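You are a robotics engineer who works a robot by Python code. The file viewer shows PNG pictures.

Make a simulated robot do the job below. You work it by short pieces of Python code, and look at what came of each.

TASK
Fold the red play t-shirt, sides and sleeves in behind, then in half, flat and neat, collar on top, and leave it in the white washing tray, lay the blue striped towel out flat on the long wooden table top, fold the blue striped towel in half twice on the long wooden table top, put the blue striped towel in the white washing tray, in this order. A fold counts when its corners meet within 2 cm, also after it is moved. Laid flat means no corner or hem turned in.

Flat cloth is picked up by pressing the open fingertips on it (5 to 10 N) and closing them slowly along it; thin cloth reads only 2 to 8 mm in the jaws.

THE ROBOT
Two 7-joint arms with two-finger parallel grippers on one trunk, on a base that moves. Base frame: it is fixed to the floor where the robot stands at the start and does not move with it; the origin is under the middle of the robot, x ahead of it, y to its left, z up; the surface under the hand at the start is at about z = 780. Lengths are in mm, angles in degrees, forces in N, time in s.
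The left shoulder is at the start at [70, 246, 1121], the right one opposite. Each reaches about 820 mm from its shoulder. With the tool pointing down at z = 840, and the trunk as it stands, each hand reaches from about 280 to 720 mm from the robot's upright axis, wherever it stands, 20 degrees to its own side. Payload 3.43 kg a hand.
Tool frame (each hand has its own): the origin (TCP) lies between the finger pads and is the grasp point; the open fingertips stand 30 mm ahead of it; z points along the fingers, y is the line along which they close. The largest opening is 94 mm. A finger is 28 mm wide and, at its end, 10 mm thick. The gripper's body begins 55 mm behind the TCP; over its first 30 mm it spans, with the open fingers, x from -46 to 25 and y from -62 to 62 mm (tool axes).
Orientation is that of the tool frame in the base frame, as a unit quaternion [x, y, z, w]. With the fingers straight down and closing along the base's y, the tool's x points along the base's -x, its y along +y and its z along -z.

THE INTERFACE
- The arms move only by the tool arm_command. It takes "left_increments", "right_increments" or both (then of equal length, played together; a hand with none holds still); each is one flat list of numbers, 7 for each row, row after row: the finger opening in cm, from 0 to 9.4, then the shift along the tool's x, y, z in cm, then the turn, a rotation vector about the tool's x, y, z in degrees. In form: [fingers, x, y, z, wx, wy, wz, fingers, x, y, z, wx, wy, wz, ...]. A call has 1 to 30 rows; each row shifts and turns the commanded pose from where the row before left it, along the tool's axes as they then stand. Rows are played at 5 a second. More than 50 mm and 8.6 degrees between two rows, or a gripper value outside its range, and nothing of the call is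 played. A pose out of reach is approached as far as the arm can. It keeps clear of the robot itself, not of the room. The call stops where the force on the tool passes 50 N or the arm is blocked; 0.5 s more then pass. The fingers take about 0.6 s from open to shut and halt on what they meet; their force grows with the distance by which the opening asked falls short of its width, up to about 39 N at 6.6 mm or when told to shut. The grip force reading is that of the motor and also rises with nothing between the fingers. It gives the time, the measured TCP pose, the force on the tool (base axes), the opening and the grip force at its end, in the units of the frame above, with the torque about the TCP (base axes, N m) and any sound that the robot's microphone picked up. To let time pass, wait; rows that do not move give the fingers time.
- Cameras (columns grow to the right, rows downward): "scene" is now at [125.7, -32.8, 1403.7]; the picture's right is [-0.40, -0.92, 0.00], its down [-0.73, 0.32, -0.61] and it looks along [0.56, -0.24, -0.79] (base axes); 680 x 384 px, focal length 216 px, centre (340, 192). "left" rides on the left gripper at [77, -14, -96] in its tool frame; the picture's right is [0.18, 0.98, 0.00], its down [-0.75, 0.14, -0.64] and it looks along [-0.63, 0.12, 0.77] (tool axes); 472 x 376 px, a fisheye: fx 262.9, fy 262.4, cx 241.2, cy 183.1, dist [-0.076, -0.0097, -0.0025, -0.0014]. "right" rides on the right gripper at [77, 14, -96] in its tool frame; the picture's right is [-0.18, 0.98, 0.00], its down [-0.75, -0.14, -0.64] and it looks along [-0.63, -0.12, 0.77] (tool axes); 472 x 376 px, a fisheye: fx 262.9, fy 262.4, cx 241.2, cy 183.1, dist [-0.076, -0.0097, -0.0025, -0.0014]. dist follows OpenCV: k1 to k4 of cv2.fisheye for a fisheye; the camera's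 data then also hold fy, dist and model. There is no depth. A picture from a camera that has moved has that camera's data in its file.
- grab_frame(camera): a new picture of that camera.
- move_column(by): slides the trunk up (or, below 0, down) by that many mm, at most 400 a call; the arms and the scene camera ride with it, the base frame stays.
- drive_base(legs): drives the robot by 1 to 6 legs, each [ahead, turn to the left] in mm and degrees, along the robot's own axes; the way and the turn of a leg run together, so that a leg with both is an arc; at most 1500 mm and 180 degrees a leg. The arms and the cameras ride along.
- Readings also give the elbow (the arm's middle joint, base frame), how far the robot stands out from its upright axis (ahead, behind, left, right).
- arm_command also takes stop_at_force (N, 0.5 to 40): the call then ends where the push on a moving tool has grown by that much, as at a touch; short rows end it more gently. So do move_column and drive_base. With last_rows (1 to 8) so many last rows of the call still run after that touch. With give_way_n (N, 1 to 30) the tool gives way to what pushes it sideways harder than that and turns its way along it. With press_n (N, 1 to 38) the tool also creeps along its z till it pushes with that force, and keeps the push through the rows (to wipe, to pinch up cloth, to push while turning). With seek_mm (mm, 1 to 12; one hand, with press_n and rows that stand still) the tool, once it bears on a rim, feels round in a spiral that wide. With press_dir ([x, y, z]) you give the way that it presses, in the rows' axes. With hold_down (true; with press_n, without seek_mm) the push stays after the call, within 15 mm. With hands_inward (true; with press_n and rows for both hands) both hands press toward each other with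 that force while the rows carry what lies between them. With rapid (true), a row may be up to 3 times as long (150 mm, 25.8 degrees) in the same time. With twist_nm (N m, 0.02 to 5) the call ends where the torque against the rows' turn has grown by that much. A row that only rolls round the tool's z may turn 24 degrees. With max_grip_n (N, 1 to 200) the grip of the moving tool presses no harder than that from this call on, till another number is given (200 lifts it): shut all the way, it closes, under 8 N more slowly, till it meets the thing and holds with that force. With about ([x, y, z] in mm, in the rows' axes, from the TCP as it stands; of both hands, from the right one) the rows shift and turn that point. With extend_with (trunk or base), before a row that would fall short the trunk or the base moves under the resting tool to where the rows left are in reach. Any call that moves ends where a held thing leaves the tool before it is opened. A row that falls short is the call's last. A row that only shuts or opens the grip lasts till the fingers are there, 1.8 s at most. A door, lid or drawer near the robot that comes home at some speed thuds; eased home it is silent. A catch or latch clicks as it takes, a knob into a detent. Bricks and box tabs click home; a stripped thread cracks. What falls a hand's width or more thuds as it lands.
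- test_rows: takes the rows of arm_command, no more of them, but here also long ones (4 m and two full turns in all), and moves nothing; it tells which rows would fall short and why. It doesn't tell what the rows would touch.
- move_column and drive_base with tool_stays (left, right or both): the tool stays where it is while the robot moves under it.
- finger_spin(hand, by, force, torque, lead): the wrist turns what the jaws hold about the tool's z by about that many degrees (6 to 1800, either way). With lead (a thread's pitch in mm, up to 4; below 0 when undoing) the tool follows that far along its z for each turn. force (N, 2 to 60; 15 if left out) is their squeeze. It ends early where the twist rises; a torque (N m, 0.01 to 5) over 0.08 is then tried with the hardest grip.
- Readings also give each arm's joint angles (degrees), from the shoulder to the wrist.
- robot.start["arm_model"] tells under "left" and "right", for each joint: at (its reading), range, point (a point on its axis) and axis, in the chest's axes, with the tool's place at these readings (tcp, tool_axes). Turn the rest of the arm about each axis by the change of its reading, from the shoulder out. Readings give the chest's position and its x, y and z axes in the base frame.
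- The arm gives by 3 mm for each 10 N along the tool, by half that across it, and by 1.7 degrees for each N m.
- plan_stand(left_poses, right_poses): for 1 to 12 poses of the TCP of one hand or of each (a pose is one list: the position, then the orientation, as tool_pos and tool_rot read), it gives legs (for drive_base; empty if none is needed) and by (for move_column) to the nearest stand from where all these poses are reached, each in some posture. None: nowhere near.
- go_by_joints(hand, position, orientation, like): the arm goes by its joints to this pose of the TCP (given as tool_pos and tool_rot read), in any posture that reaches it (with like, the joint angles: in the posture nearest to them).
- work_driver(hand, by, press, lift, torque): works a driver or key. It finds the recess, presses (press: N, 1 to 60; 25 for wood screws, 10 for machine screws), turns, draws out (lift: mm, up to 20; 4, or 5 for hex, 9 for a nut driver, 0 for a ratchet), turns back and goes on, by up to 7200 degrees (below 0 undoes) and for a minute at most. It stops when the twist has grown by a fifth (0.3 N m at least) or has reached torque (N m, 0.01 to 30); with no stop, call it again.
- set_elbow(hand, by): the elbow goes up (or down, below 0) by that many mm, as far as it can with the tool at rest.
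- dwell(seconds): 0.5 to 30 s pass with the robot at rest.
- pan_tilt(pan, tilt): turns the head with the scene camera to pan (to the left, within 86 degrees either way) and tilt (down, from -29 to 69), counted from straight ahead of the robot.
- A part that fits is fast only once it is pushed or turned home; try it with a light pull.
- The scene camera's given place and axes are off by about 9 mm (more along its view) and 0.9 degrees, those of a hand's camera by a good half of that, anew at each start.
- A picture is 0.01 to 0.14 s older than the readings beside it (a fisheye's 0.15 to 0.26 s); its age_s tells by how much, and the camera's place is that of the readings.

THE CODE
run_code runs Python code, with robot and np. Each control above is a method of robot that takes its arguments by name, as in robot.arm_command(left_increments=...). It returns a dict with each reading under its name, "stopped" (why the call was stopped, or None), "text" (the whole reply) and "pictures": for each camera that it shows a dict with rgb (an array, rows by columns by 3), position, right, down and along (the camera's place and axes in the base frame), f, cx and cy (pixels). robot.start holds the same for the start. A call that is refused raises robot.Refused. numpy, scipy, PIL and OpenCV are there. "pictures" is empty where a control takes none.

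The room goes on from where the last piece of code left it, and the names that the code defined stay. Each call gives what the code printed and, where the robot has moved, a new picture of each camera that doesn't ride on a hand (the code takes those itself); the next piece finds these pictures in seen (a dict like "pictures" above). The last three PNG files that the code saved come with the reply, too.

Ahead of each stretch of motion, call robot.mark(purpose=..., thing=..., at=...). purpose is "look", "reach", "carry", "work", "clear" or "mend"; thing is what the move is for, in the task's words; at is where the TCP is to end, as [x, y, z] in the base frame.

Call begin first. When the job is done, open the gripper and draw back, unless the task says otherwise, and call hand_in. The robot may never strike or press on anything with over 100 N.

Request:
begin()

```text
The code runs in /workdir/runs/start0.
t: 0.0
left_tool_pos: [485.9, -60.4, 1125.0]
left_tool_rot: [-0.002, 1.0, -0.002, 0.002]
left_contact_force: [0.0, 0.0, 0.0]
left_moment: [0.0, 0.0, 0.0]
left_opening: 93.9
left_grasp_force: 0.0
left_joint angles: [126.9, 1.2, 73.4, 68.0, 93.4, 111.1, -154.1]
left_elbow: [307.0, 224.0, 1288.0]
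right_tool_pos: [343.4, -369.8, 1015.8]
right_tool_rot: [0.0, 1.0, 0.0, 0.0]
right_contact_force: [0.0, 0.0, 0.0]
right_moment: [0.0, 0.0, 0.0]
right_opening: 93.9
right_grasp_force: 0.0
right_joint angles: [169.6, -18.0, -32.0, 131.8, 43.0, -60.6, -31.4]
right_elbow: [145.0, -172.0, 1392.0]
trunk travel left (down, up): [-701.0, 139.0]
robot x, y, heading: [4.1, 4.1, 0.1]
stands out: [540.0, 270.0, 310.0, 430.0]
chest position: [0.1, -0.1, 1120.7]
chest axes: [[1.0, 0.0, -0.0001], [0.0, 1.0, 0.0001], [0.0001, -0.0001, 1.0]]
head pan, tilt: [-23.4, 52.6]
at 0 s; pictures: scene
```

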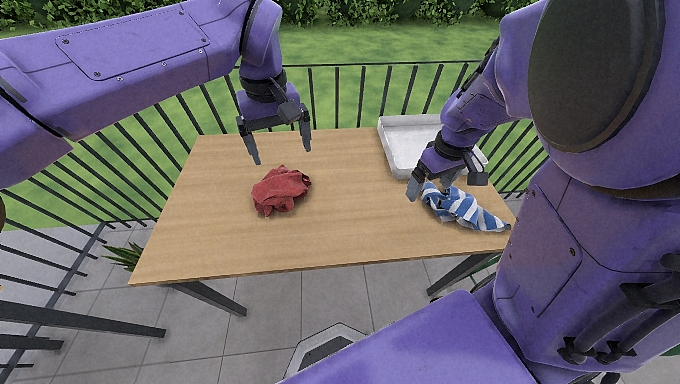

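```python
import json
print(robot.start.keys())
for k,v in robot.start.items():
    if k not in('pictures','text'): print(k, v)
from PIL import Image
for c in ['scene','left','right']:
    r=robot.grab_frame(camera=c)
    p=r['pictures'][c]
    print(c,{k:v for k,v in p.items() if k!='rgb'})
    im=Image.fromarray(p['rgb']); im=im.resize((im.width*2,im.height*2),Image.LANCZOS); im.save(f'{c}.png')
print([m for m in dir(robot) if not m.startswith('_')])
```

```text
dict_keys(['stopped', 'text', 't', 'left_tool_pos', 'left_tool_rot', 'left_contact_force', 'left_moment', 'left_opening', 'left_grasp_force', 'left_joint angles', 'left_elbow', 'right_tool_pos', 'right_tool_rot', 'right_contact_force', 'right_moment', 'right_opening', 'right_grasp_force', 'right_joint angles', 'right_elbow', 'trunk travel left (down, up)', 'robot x, y, heading', 'stands out', 'chest position', 'chest axes', 'head pan, tilt', 'pictures', 'arm_model'])
stopped None
t 0.0
left_tool_pos [485.9, -60.4, 1125.0]
left_tool_rot [-0.002, 1.0, -0.002, 0.002]
left_contact_force [0.0, 0.0, 0.0]
left_moment [0.0, 0.0, 0.0]
left_opening 93.9
left_grasp_force 0.0
left_joint angles [126.9, 1.2, 73.4, 68.0, 93.4, 111.1, -154.1]
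left_elbow [307.0, 224.0, 1288.0]
right_tool_pos [343.4, -369.8, 1015.8]
right_tool_rot [0.0, 1.0, 0.0, 0.0]
right_contact_force [0.0, 0.0, 0.0]
right_moment [0.0, 0.0, 0.0]
right_opening 93.9
right_grasp_force 0.0
right_joint angles [169.6, -18.0, -32.0, 131.8, 43.0, -60.6, -31.4]
right_elbow [145.0, -172.0, 1392.0]
trunk travel left (down, up) [-701.0, 139.0]
robot x, y, heading [4.1, 4.1, 0.1]
stands out [540.0, 270.0, 310.0, 430.0]
chest position [0.1, -0.1, 1120.7]
chest axes [[1.0, 0.0, -0.0001], [0.0, 1.0, 0.0001], [0.0001, -0.0001, 1.0]]
head pan, tilt [-23.4, 52.6]
arm_model {'left': {'at': [126.9, 1.17, 73.43, 68.01, 93.43, 111.07, -154.08], 'range': [[-66.0, 170.0], [-23.0, 147.0], [-147.0, 147.0], [2.0, 144.0], [-164.0, 164.0], [-164.0, 164.0], [-172.0, 172.0]], 'point': [[69.9, 177.2, 0.1], [69.9, 246.4, 0.1], [139.3, 248.2, 52.2], [306.9, 223.9, 167.5], [377.4, 140.8, 189.0], [484.8, -59.6, 194.5], [485.1, -59.7, 139.5]], 'axis': [[0.0, -1.0, 0.0001], [-0.6006, 0.0001, 0.7996], [-0.7994, -0.0204, -0.6004], [0.571, 0.285, -0.7699], [-0.4726, 0.881, -0.0243], [0.3735, 0.7819, 0.4992], [-0.0043, 0.0033, 1.0]], 'slides': [False, False, False, False, False, False, False], 'tcp': [485.6, -60.2, 4.5], 'tool_axes': [[-1.0, -0.0038, -0.0043], [-0.0038, 1.0, -0.0033], [0.0043, -0.0033, -1.0]]}, 'right': {'at': [169.59, -17.95, -32.01, 131.82, 42.97, -60.55, -31.44], 'range': [[-66.0, 170.0], [-23.0, 147.0], [-147.0, 147.0], [2.0, 144.0], [-164.0, 164.0], [-164.0, 164.0], [-172.0, 172.0]], 'point': [[69.9, -177.0, 0.1], [69.9, -246.2, 0.1], [84.8, -219.4, 81.4], [145.2, -171.8, 271.2], [222.7, -237.2, 225.9], [343.0, -369.5, 85.3], [343.0, -369.5, 30.3]], 'axis': [[0.0, -1.0, 0.0001], [0.9836, 0.0, -0.1805], [0.1717, 0.3084, 0.9356], [0.4742, 0.8066, -0.3529], [0.529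, -0.5814, -0.6182], [-0.4513, -0.739, -0.5002], [0.0007, -0.0004, -1.0]], 'slides': [False, False, False, False, False, False, False], 'tcp': [343.1, -369.5, -104.7], 'tool_axes': [[-1.0, -0.0001, -0.0007], [-0.0001, 1.0, -0.0004], [0.0007, -0.0004, -1.0]]}}
scene {'position': array([ 125.7,  -32.8, 1403.7]), 'right': array([-0.3968, -0.9179,  0.    ]), 'down': array([-0.7295,  0.3154, -0.6069]), 'along': array([ 0.5571, -0.2408, -0.7948]), 'f': 215.6, 'cx': 340.0, 'cy': 192.0, 'age_s': 0.032}
left {'position': array([ 408.4,  -74.7, 1222. ]), 'right': array([-0.188 ,  0.9822, -0.0035]), 'down': array([0.7513, 0.1461, 0.6436]), 'along': array([ 0.6327,  0.1184, -0.7653]), 'f': 262.9, 'cx': 241.2, 'cy': 183.1, 'fy': 262.4, 'dist': array([-0.076 , -0.0097, -0.0025, -0.0014]), 'model': 'fisheye', 'age_s': 0.168}
right {'position': array([ 266.7, -355.6, 1112.6]), 'right': array([ 1.839e-01,  9.829e-01, -4.000e-04]), 'down': array([ 0.7542, -0.1408,  0.6414]), 'along': array([ 0.6304, -0.1183, -0.7672]), 'f': 262.9, 'cx': 241.2, 'cy': 183.1, 'fy': 262.4, 'dist': array([-0.076 , -0.0097, -0.0025, -0.0014]), 'model': 'fisheye', 'age_s': 0.231}
['Refused', 'start']
at 0 s; pictures: scene.png, left.png, right.png
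```

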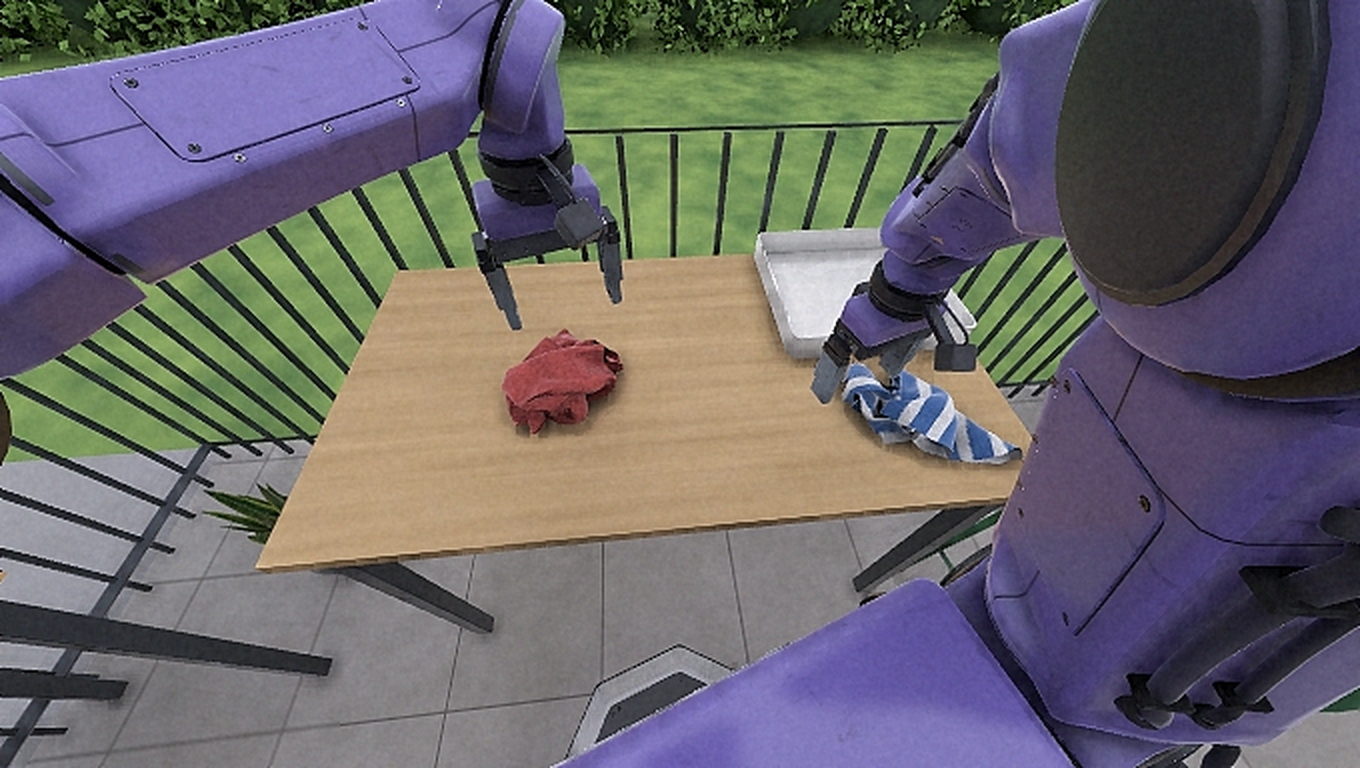

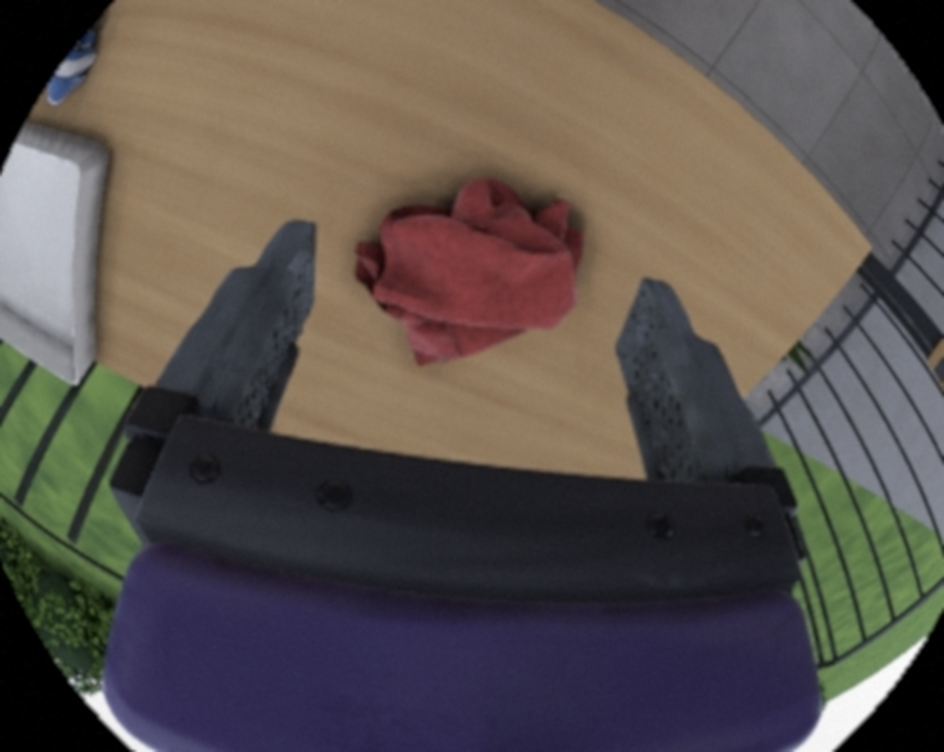

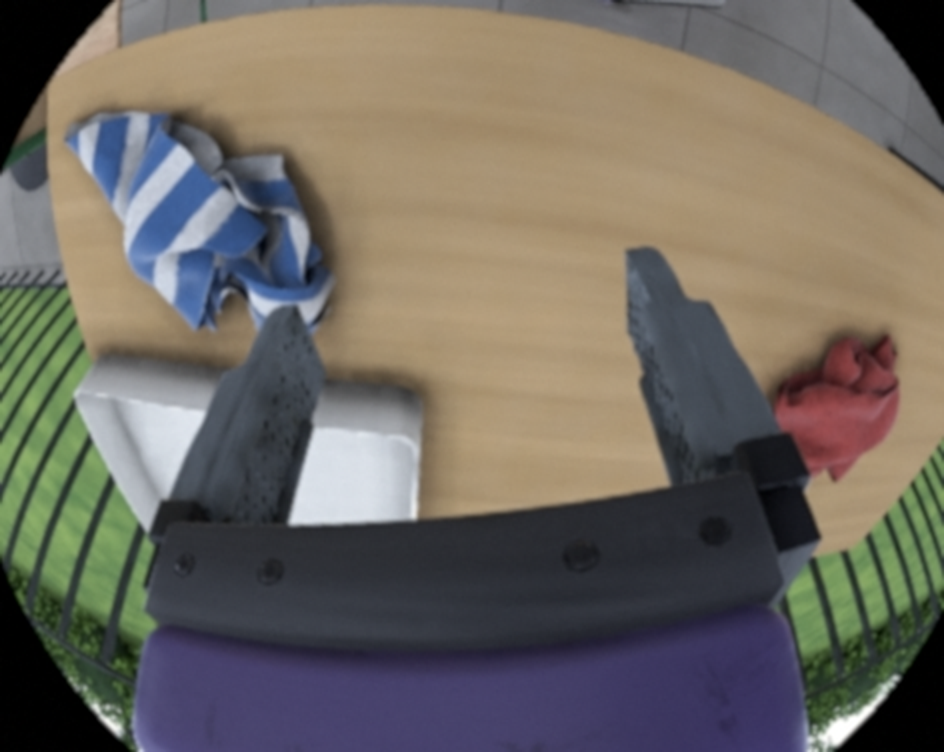

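```python
import cv2
from scipy.spatial.transform import Rotation as Rot, Slerp
from PIL import Image, ImageDraw
ZT=780.
def proj(p,P):
    P=np.asarray(P,float); d=P-np.array(p['position'])
    x=d@np.array(p['right']); y=d@np.array(p['down']); z=d@np.array(p['along'])
    if p.get('model')=='fisheye':
        r=np.hypot(x,y); th=np.arctan2(r,z); k=p['dist']
        td=th*(1+k[0]*th**2+k[1]*th**4+k[2]*th**6+k[3]*th**8)
        s=td/np.maximum(r,1e-9)
        u=p['cx']+p['f']*x*s; v=p['cy']+p['fy']*y*s
        bad=th>1.35
    else:
        u=p['cx']+p['f']*x/z; v=p['cy']+p['f']*y/z; bad=z<=1
    u=np.where(bad,-1e4,u); v=np.where(bad,-1e4,v)
    return np.stack([u,v],-1)
def ray(p,u,v):
    if p.get('model')=='fisheye':
        a=(u-p['cx'])/p['f']; b=(v-p['cy'])/p['fy']; td=np.hypot(a,b); th=td; k=p['dist']
        for i in range(30):
            th=td/(1+k[0]*th**2+k[1]*th**4+k[2]*th**6+k[3]*th**8)
        s=np.sin(th)/max(td,1e-9); d=np.array([a*s,b*s,np.cos(th)])
    else:
        d=np.array([(u-p['cx'])/p['f'],(v-p['cy'])/p['f'],1.])
    d=d[0]*np.array(p['right'])+d[1]*np.array(p['down'])+d[2]*np.array(p['along'])
    return d/np.linalg.norm(d)
def bp(p,u,v,z=None):
    z=ZT if z is None else z
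    d=ray(p,u,v); o=np.array(p['position']); return o+d*(z-o[2])/d[2]
def tri(obs):
    A=np.zeros((3,3)); b=np.zeros(3)
    for p,u,v in obs:
        d=ray(p,u,v); M=np.eye(3)-np.outer(d,d); A+=M; b+=M@np.array(p['position'])
    X=np.linalg.solve(A,b)
    return X,[float(np.linalg.norm(np.cross(X-np.array(p['position']),ray(p,u,v)))) for p,u,v in obs]
def top(p,xr,yr,s=1.0,z=None,grid=50,name=None):
    z=ZT if z is None else z
    xs=np.arange(xr[1],xr[0],-1/s); ys=np.arange(yr[1],yr[0],-1/s)
    X,Y=np.meshgrid(xs,ys,indexing='ij')
    uv=proj(p,np.stack([X,Y,np.full_like(X,z)],-1)).astype(np.float32)
    im=cv2.remap(p['rgb'],uv[...,0],uv[...,1],cv2.INTER_CUBIC)
    im=Image.fromarray(im); 
    if grid:
        d=ImageDraw.Draw(im,'RGBA')
        for x in range(int(np.ceil(xr[0]/grid))*grid,int(xr[1]),grid):
            d.line([(0,(xr[1]-x)*s),(im.width,(xr[1]-x)*s)],fill=(255,255,255,60)); d.text((2,(xr[1]-x)*s-10),str(x),fill=(255,255,0,255))
        for y in range(int(np.ceil(yr[0]/grid))*grid,int(yr[1]),grid):
            d.line([((yr[1]-y)*s,0),((yr[1]-y)*s,im.height)],fill=(255,255,255,60)); d.text(((yr[1]-y)*s+2,2),str(y),fill=(255,255,0,255))
    if name: im.save(name)
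    return im
def grab(c): return robot.grab_frame(camera=c)['pictures'][c]
def save(p,name,s=2,box=None):
    im=Image.fromarray(p['rgb'])
    if box: im=im.crop(box)
    im=im.resize((int(im.width*s),int(im.height*s)),Image.BICUBIC); im.save(name); return im
S0=grab('scene');L0=grab('left');R0=grab('right')
top(S0,(-100,1000),(-1000,500),0.9,grid=100,name='a.png')
top(L0,(-100,1000),(-1000,500),0.9,grid=100,name='b.png')
top(R0,(-100,1000),(-1000,500),0.9,grid=100,name='c.png')
for n,(u,v) in dict(nl=(129,284),fl=(199,135),nr=(505,249),fr=(375,128)).items(): print(n,bp(S0,u,v))
```

```text
nl [501.03278642 436.02356989 780.        ]
fl [1118.22113815  238.67637581  780.        ]
nr [ 165.24225229 -594.23665324  780.        ]
fr [ 845.38305576 -523.35764913  780.        ]
at 0 s; pictures: a.png, b.png, c.png
```

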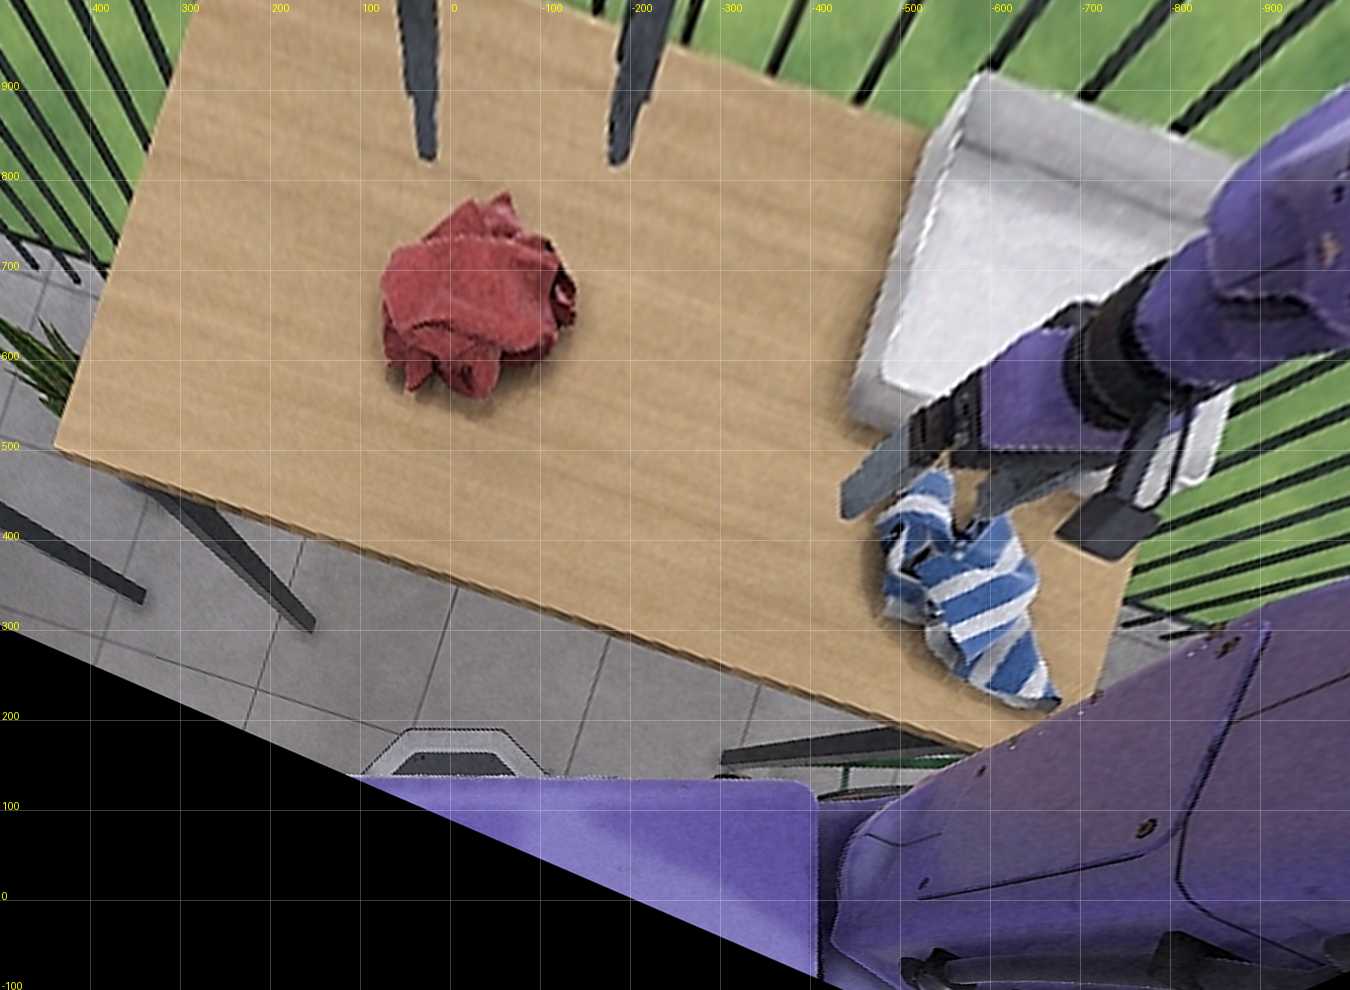

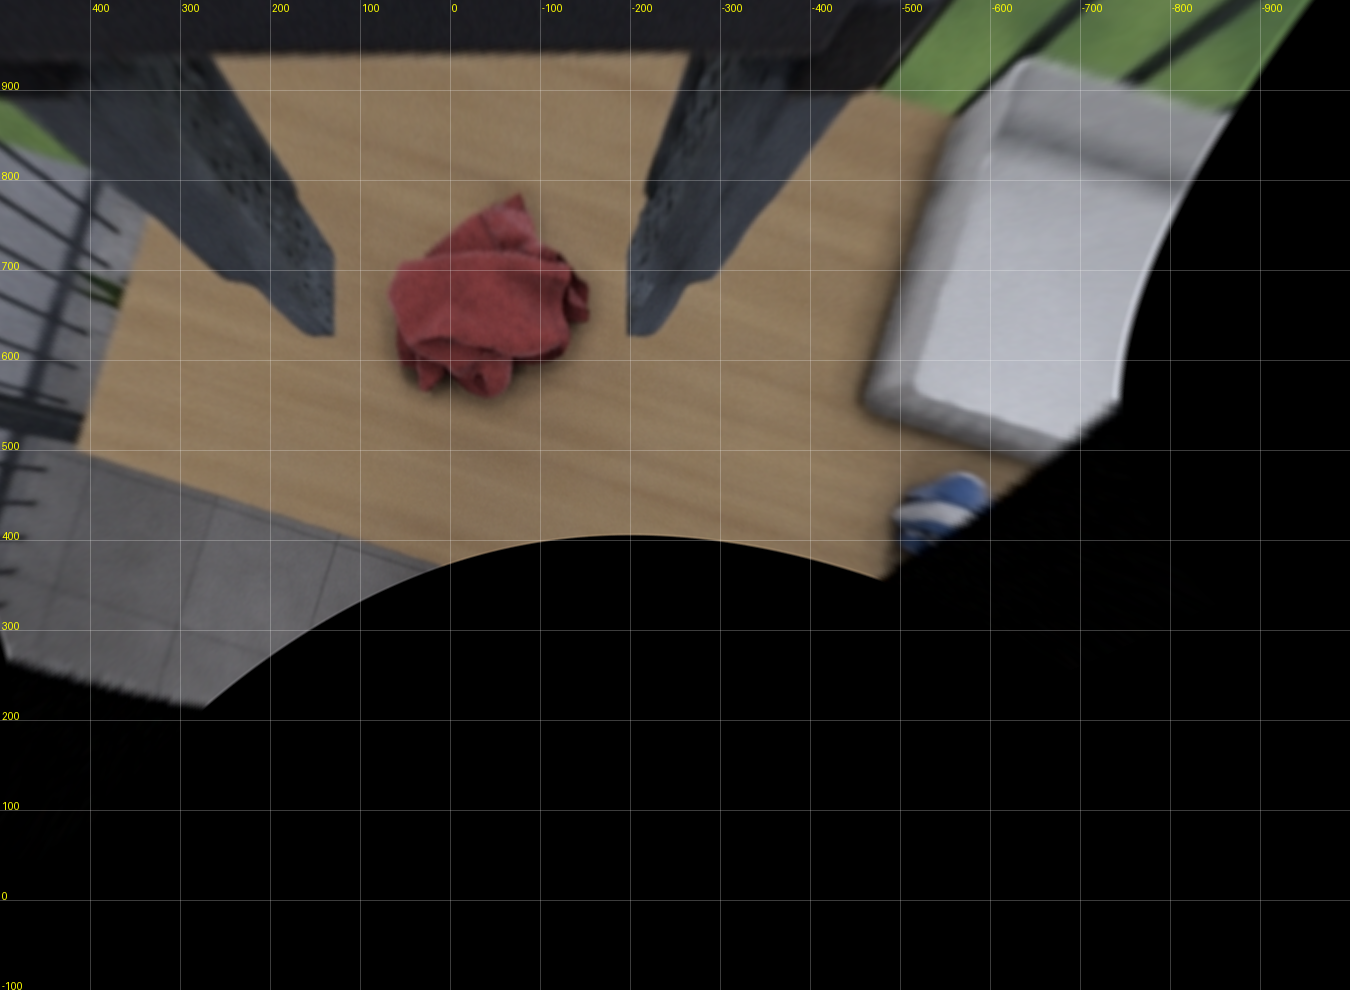

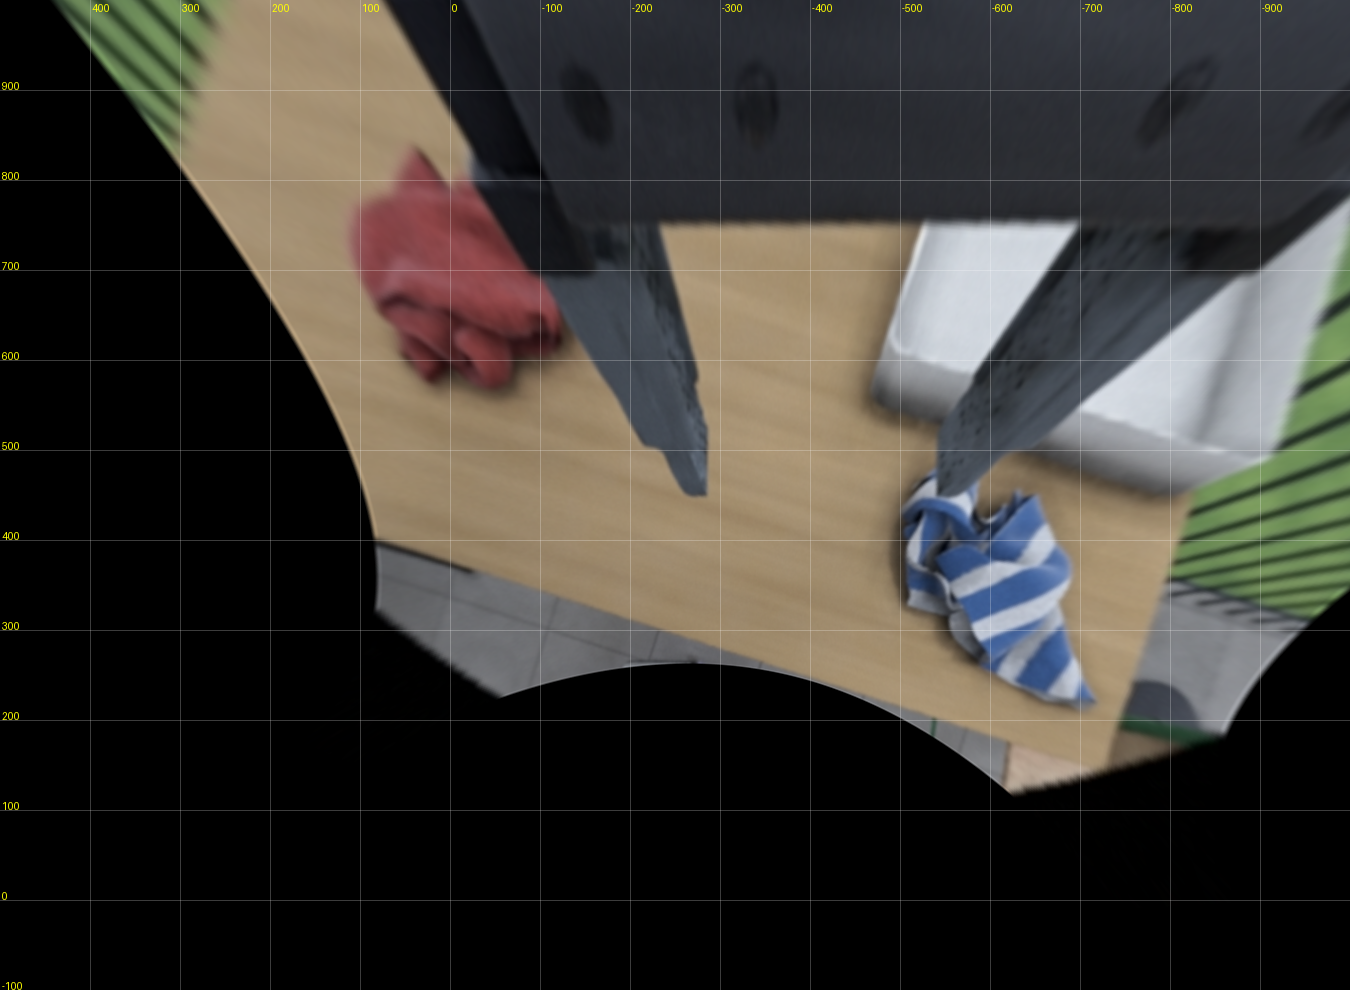

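```python
AM=robot.start['arm_model']
def fk(h,q,allp=False):
    m=AM[h]; R=np.eye(3); t=np.zeros(3); pts=[]
    for i in range(7):
        a=np.array(m['axis'][i]);a=a/np.linalg.norm(a); p=np.array(m['point'][i])
        pts.append(R@p+t)
        Ri=Rot.from_rotvec(a*np.radians(q[i]-m['at'][i])).as_matrix()
        t=t+R@(p-Ri@p); R=R@Ri
    P=R@np.array(m['tcp'])+t; A=R@np.array(m['tool_axes']).T
    return (P,A,np.array(pts)) if allp else (P,A)
np.set_printoptions(precision=1,suppress=True,linewidth=150)
for h in ['left','right']:
    P,A,pts=fk(h,[0,0,0,0,0,0,0],True); print(h,P,A,pts,sep='\n')
save(S0,'a.png',8,(235,150,325,230))
save(L0,'b.png',6,(165,75,305,195))
save(R0,'c.png',6,(370,150,470,250))
```

```text
left
[  69.8  246.2 -813.9]
[[-1. -0.  0.]
 [-0.  1. -0.]
 [-0. -0. -1.]]
[[  69.9  177.2    0.1]
 [  69.9  246.4    0.1]
 [  69.9  246.4  -86.7]
 [  40.3  246.4 -289.4]
 [  69.9  246.4 -396.5]
 [  69.9  246.4 -623.9]
 [  69.9  246.3 -678.9]]
right
[  70.1 -246.1 -813.9]
[[-1. -0.  0.]
 [-0.  1.  0.]
 [-0.  0. -1.]]
[[  69.9 -177.     0.1]
 [  69.9 -246.2    0.1]
 [  69.9 -246.2  -86.8]
 [  40.3 -246.1 -289.4]
 [  70.  -246.1 -396.4]
 [  70.1 -246.2 -623.9]
 [  70.1 -246.2 -678.9]]
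at 0 s; pictures: a.png, b.png, c.png
```

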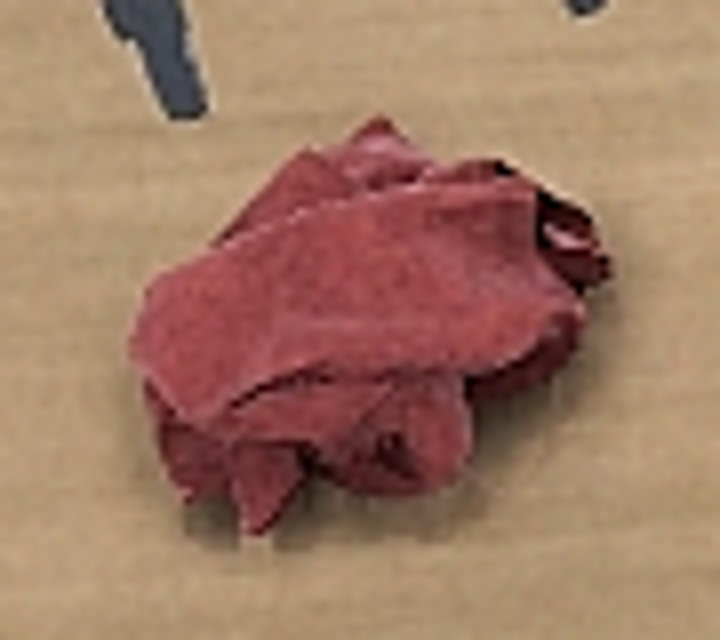

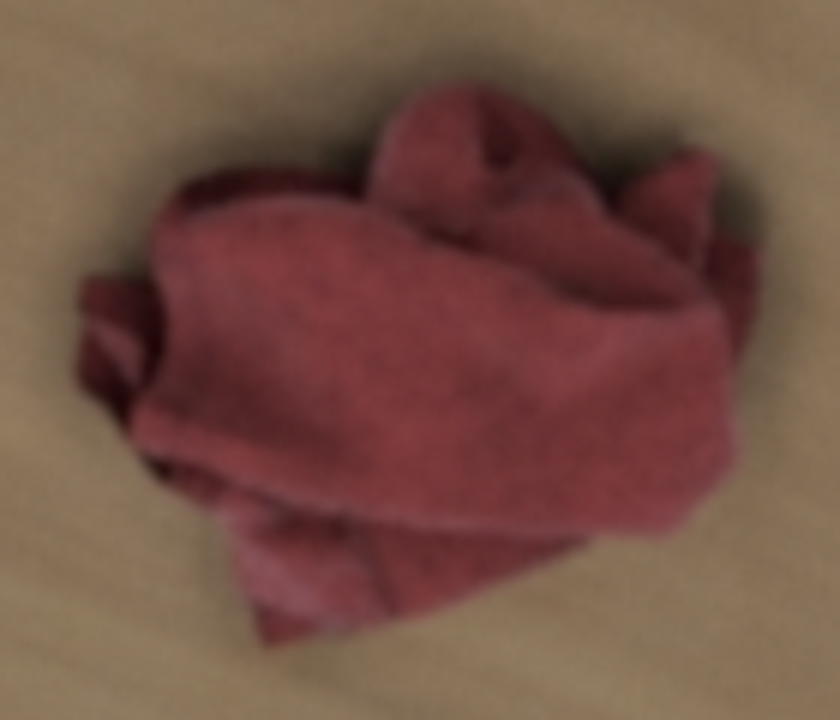

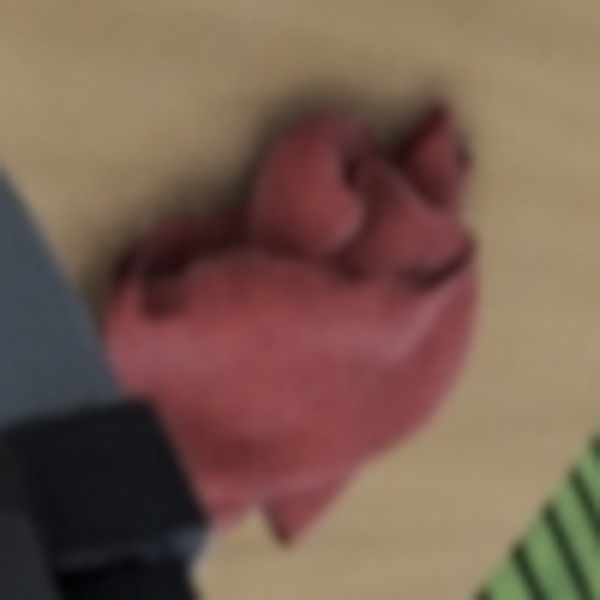

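```python
from scipy.optimize import least_squares
TH=np.radians(-17.7); RT=Rot.from_euler('z',TH).as_matrix(); OT=np.array([336.3,-107.3,0.])
def t2b(P): return RT@np.asarray(P,float)+OT
def b2t(P): return RT.T@(np.asarray(P,float)-OT)
def camT(p):
    q=dict(p); q['position']=b2t(p['position'])
    for k in('right','down','along'): q[k]=RT.T@np.array(p[k])
    return q
def grab(c): return camT(robot.grab_frame(camera=c)['pictures'][c])
ST={}
def upd(r):
    for k,v in r.items():
        if k not in('pictures',): ST[k]=v
    return r
upd(robot.start)
def pose(h): return b2t(ST[h+'_tool_pos']), RT.T@Rot.from_quat(ST[h+'_tool_rot']).as_matrix()
DOWN=np.diag([-1.,1,-1])
def ori(yaw=0,pitch=0,roll=0):
    # table frame. pitch>0: fingers swing to point ahead (along yaw); roll>0: fingers swing to the left
    return Rot.from_euler('z',yaw,degrees=True).as_matrix()@Rot.from_euler('y',-pitch,degrees=True).as_matrix()@Rot.from_euler('x',roll,degrees=True).as_matrix()@DOWN
def chest():
    return b2t(ST['chest position']), RT.T@np.array(ST['chest axes']).T
def ik(h,P,R,q0,ch=None,w=0.05):
    c,A=ch or chest()
    Pc=A.T@(np.array(P)-c); Rc=A.T@R
    lo,hi=np.array(AM[h]['range']).T
    q0=np.clip(np.array(q0,float),lo+.1,hi-.1)
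    def f(q):
        p,a=fk(h,q); return np.r_[p-Pc,300*Rot.from_matrix(a@Rc.T).as_rotvec(),w*(q-q0)]
    s=least_squares(f,q0,bounds=(lo,hi))
    p,a,pts=fk(h,s.x,True)
    return s.x,np.linalg.norm(s.fun[:6]),A@pts[3]+c
ch=(np.array([-210,45,1121.]),np.eye(3))
for h,sg in(('left',1),('right',-1)):
    for q0 in ([30,60,-30,90,0,60,0],[30,60,30,90,0,60,0],[30,60,60,90,60,-60,0],[30,60,-60,90,-60,-60,0],[30,60,60,90,-60,60,0],[30,60,-60,90,60,60,0],[30,30,0,90,0,-90,0]):
        q,e,el=ik(h,[250,45+sg*180,950],ori(),q0,ch); print(h,q0,q,round(e,1),el)
```

```text
left [30, 60, -30, 90, 0, 60, 0] [153.7   2.2  12.1 112.8   2.1 -49.2  30.9] 0.1 [  14.1  296.2 1367.9]
left [30, 60, 30, 90, 0, 60, 0] [ 104.    51.4   77.4  112.9   65.3  102.9 -151.9] 0.1 [  58.5  499.8 1163.9]
left [30, 60, 60, 90, 60, -60, 0] [154.9  -4.3   8.6 112.8  13.  -48.6  22.1] 0.1 [   8.8  265.3 1369.8]
left [30, 60, -60, 90, -60, -60, 0] [ 156.2  -23.    -1.2  112.9 -163.7   53.8  152.1] 0.3 [  -5.1  178.9 1353.1]
left [30, 60, 60, 90, -60, 60, 0] [  87.2   52.    96.2  112.9   51.4  115.8 -157.8] 0.2 [  61.2  501.5 1114.4]
left [30, 60, -60, 90, 60, 60, 0] [ 156.1  -23.    -1.2  112.9 -163.7   53.9  152. ] 0.4 [  -5.1  178.9 1353.1]
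left [30, 30, 0, 90, 0, -90, 0] [152.4   7.4  15.2 112.8  -6.3 -50.7  38.2] 0.1 [  18.6  321.3 1363.2]
right [30, 60, -30, 90, 0, 60, 0] [153.7   2.2  12.1 112.9   2.1 -49.2  30.9] 0.1 [  14. -206. 1368.]
right [30, 60, 30, 90, 0, 60, 0] [ 104.    51.5   77.4  112.9   65.3  102.9 -151.9] 0.1 [  58.3 -409.8 1164. ]
right [30, 60, 60, 90, 60, -60, 0] [154.9  -4.3   8.6 112.9  13.1 -48.6  22.1] 0.1 [   8.6 -174.9 1369.9]
right [30, 60, -60, 90, -60, -60, 0] [ 156.2  -23.    -1.3  112.9 -163.7   53.8  152. ] 0.3 [  -5.2  -88.6 1353.1]
right [30, 60, 60, 90, -60, 60, 0] [  87.2   52.1   96.2  112.9   51.4  115.8 -157.8] 0.2 [  61.  -411.5 1114.5]
right [30, 60, -60, 90, 60, 60, 0] [ 156.1  -23.    -1.3  112.9 -163.6   53.9  151.9] 0.4 [  -5.2  -88.6 1353.1]
right [30, 30, 0, 90, 0, -90, 0] [152.4   7.4  15.1 112.9  -6.3 -50.7  38.1] 0.1 [  18.4 -230.9 1363.3]
at 0 s; pictures: none, as the robot has not moved
```

```python
OPEN={'left':94.,'right':94.}
def plan(W,v=200.,w=36.,sm=0.3):
    # W: {hand:[(P,R,open[,T]),...]} equal lengths; None keeps previous
    hs=list(W); n=len(W[hs[0]]); K={}
    for h in hs:
        P,R=pose(h); K[h]=[(P,R,OPEN[h])]
        for wp in W[h]:
            a=K[h][-1]; wp=wp or (None,None,None)
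            K[h].append((a[0] if wp[0] is None else np.array(wp[0],float),a[1] if wp[1] is None else wp[1],a[2] if wp[2] is None else float(wp[2])))
    vs=v if hasattr(v,'__len__') else [v]*n
    T=[0]
    for i in range(n):
        d=0.02
        for h in hs:
            a,b=K[h][i],K[h][i+1]
            d=max(d,np.linalg.norm(b[0]-a[0])/vs[i],np.degrees(Rot.from_matrix(a[1].T@b[1]).magnitude())/w,abs(b[2]-a[2])/150)
            if W[h][i] and len(W[h][i])>3: d=max(d,W[h][i][3])
        T.append(T[-1]+d)
    T=np.array(T); N=int(np.ceil((T[-1]+sm)/0.2-1e-6)); T=T*(N*0.2-sm)/T[-1]
    out={}
    for h in hs:
        Ps=np.array([np.r_[k[0],k[2]] for k in K[h]]); sl=Slerp(T,Rot.from_matrix(np.array([k[1] for k in K[h]])))
        rows=[]
        for j in range(1,N+1):
            ts=np.clip(j*0.2-np.linspace(0,sm,9),0,T[-1])
            x=np.array([np.interp(ts,T,Ps[:,c]).mean() for c in range(4)])
            rows.append((x[:3],sl(ts).mean().as_matrix(),x[3]))
        out[h]=rows
    return out
def incs(rows,P,R):
    o=[]
    for p,r,g in rows:
        o+=[float(np.clip(g/10,0,9.4))]+list(R.T@(p-P)/10)+list(np.degrees(Rot.from_matrix(R.T@r).as_rotvec())); P,R=p,r
    return [round(float(x),4) for x in o]
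def rep(r=None):
    if r is not None and r.get('stopped'): print('STOPPED:',r['stopped'])
    for h in('left','right'):
        P,R=pose(h); print(h,P,'z',np.round(R[:,2],2).tolist(),'y',np.round(R[:,1],2).tolist(),'open',ST[h+'_opening'],'grip',ST[h+'_grasp_force'],'F',RT.T@np.array(ST[h+'_contact_force']),'q',np.round(ST[h+'_joint angles']).astype(int).tolist(),'el',b2t(ST[h+'_elbow']))
    if r is not None:
        known=set(k for k in r)
        ex=[l for l in r['text'].split('\n') if l.split(':')[0] not in known]
        if ex: print('  |',' / '.join(ex))
def test(W,**kw):
    pl=plan(W,**kw); a={}
    for h in pl:
        rows=pl[h]; k=int(np.ceil(len(rows)/30)); rows=rows[::-1][::k][::-1]
        a[h+'_increments']=incs(rows,*pose(h))
    r=robot.test_rows(**a); print(r['text'] if isinstance(r,dict) else r); return r
def go(W,v=200.,w=36.,sm=0.3,quiet=False,**kw):
    pl=plan(W,v,w,sm); N=len(next(iter(pl.values()))); k=int(np.ceil(N/30)); m=int(np.ceil(N/k))
    last={h:pose(h) for h in pl}
    for i in range(0,N,m):
        a={h+'_increments':incs(pl[h][i:i+m],*last[h]) for h in pl}
        r=upd(robot.arm_command(**a,**kw))
        for h in pl: OPEN[h]=pl[h][i:i+m][-1][2]; last[h]=pl[h][i:i+m][-1][:2]
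        if r['stopped']: break
    if not quiet or r['stopped']: rep(r)
    return r
def mark(purpose,thing,at): robot.mark(purpose=purpose,thing=thing,at=[float(round(x,1)) for x in t2b(at)])
def base():
    x,y,hd=ST['robot x, y, heading']; return b2t([x,y,0])[:2],hd+17.7
SH='red play t-shirt'; TW='blue striped towel'
mark('reach',SH,[286,167,950])
r=upd(robot.drive_base(legs=[[85,0],[60,-17.8]])); rep(r); print(base())
r=upd(robot.pan_tilt(pan=5,tilt=54)); print(ST['head pan, tilt'])
```

```text
left [ 270.3  -23.4 1125.1] z [0.0, -0.0, -1.0] y [-0.01, 1.0, -0.0] open 93.9 grip 0.1 F [-0.4  0.1  0.2] q [127, 1, 73, 68, 93, 111, -154] el [  89.9  259.9 1288. ]
right [ 129.3 -333.6 1015.6] z [0.0, 0.0, -1.0] y [-0.01, 1.0, 0.0] open 93.9 grip 0.0 F [ 0.5 -0.6  0. ] q [170, -18, -32, 132, 43, -60, -32] el [ -68.9 -137.1 1392. ]
(array([-212.7,   35.6]), 0.3000000000000007)
[5.0, 54.0]
at 4 s; pictures: scene
```

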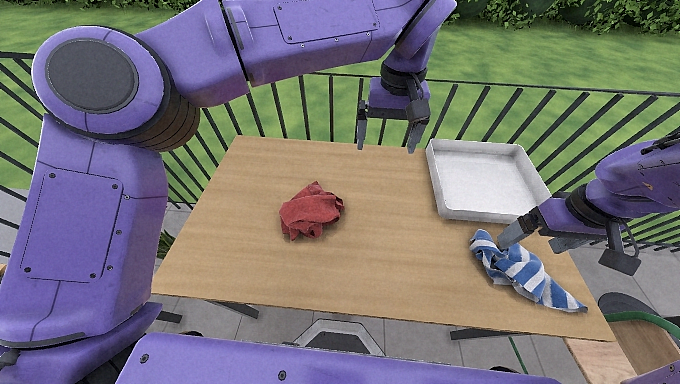

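```python
S1=grab('scene');L1=grab('left');R1=grab('right')
S0T,L0T,R0T=camT(S0),camT(L0),camT(R0)
top(S1,(-50,700),(-700,600),1.0,grid=100,name='a.png')
save(S1,'b.png',2.5)
save(L1,'c.png',2.5)
for h in('left','right'):
    P,R=pose(h)
    for s in(1,-1): print(h,proj(S1,P+R@np.array([0,s*50,30])))
print(S1['position'])
```

```text
left [362.8 142.5]
left [410.7 145.1]
right [506.7 238.5]
right [557.4 242.4]
[ -85.    41.7 1401.8]
at 4 s; pictures: a.png, b.png, c.png
```

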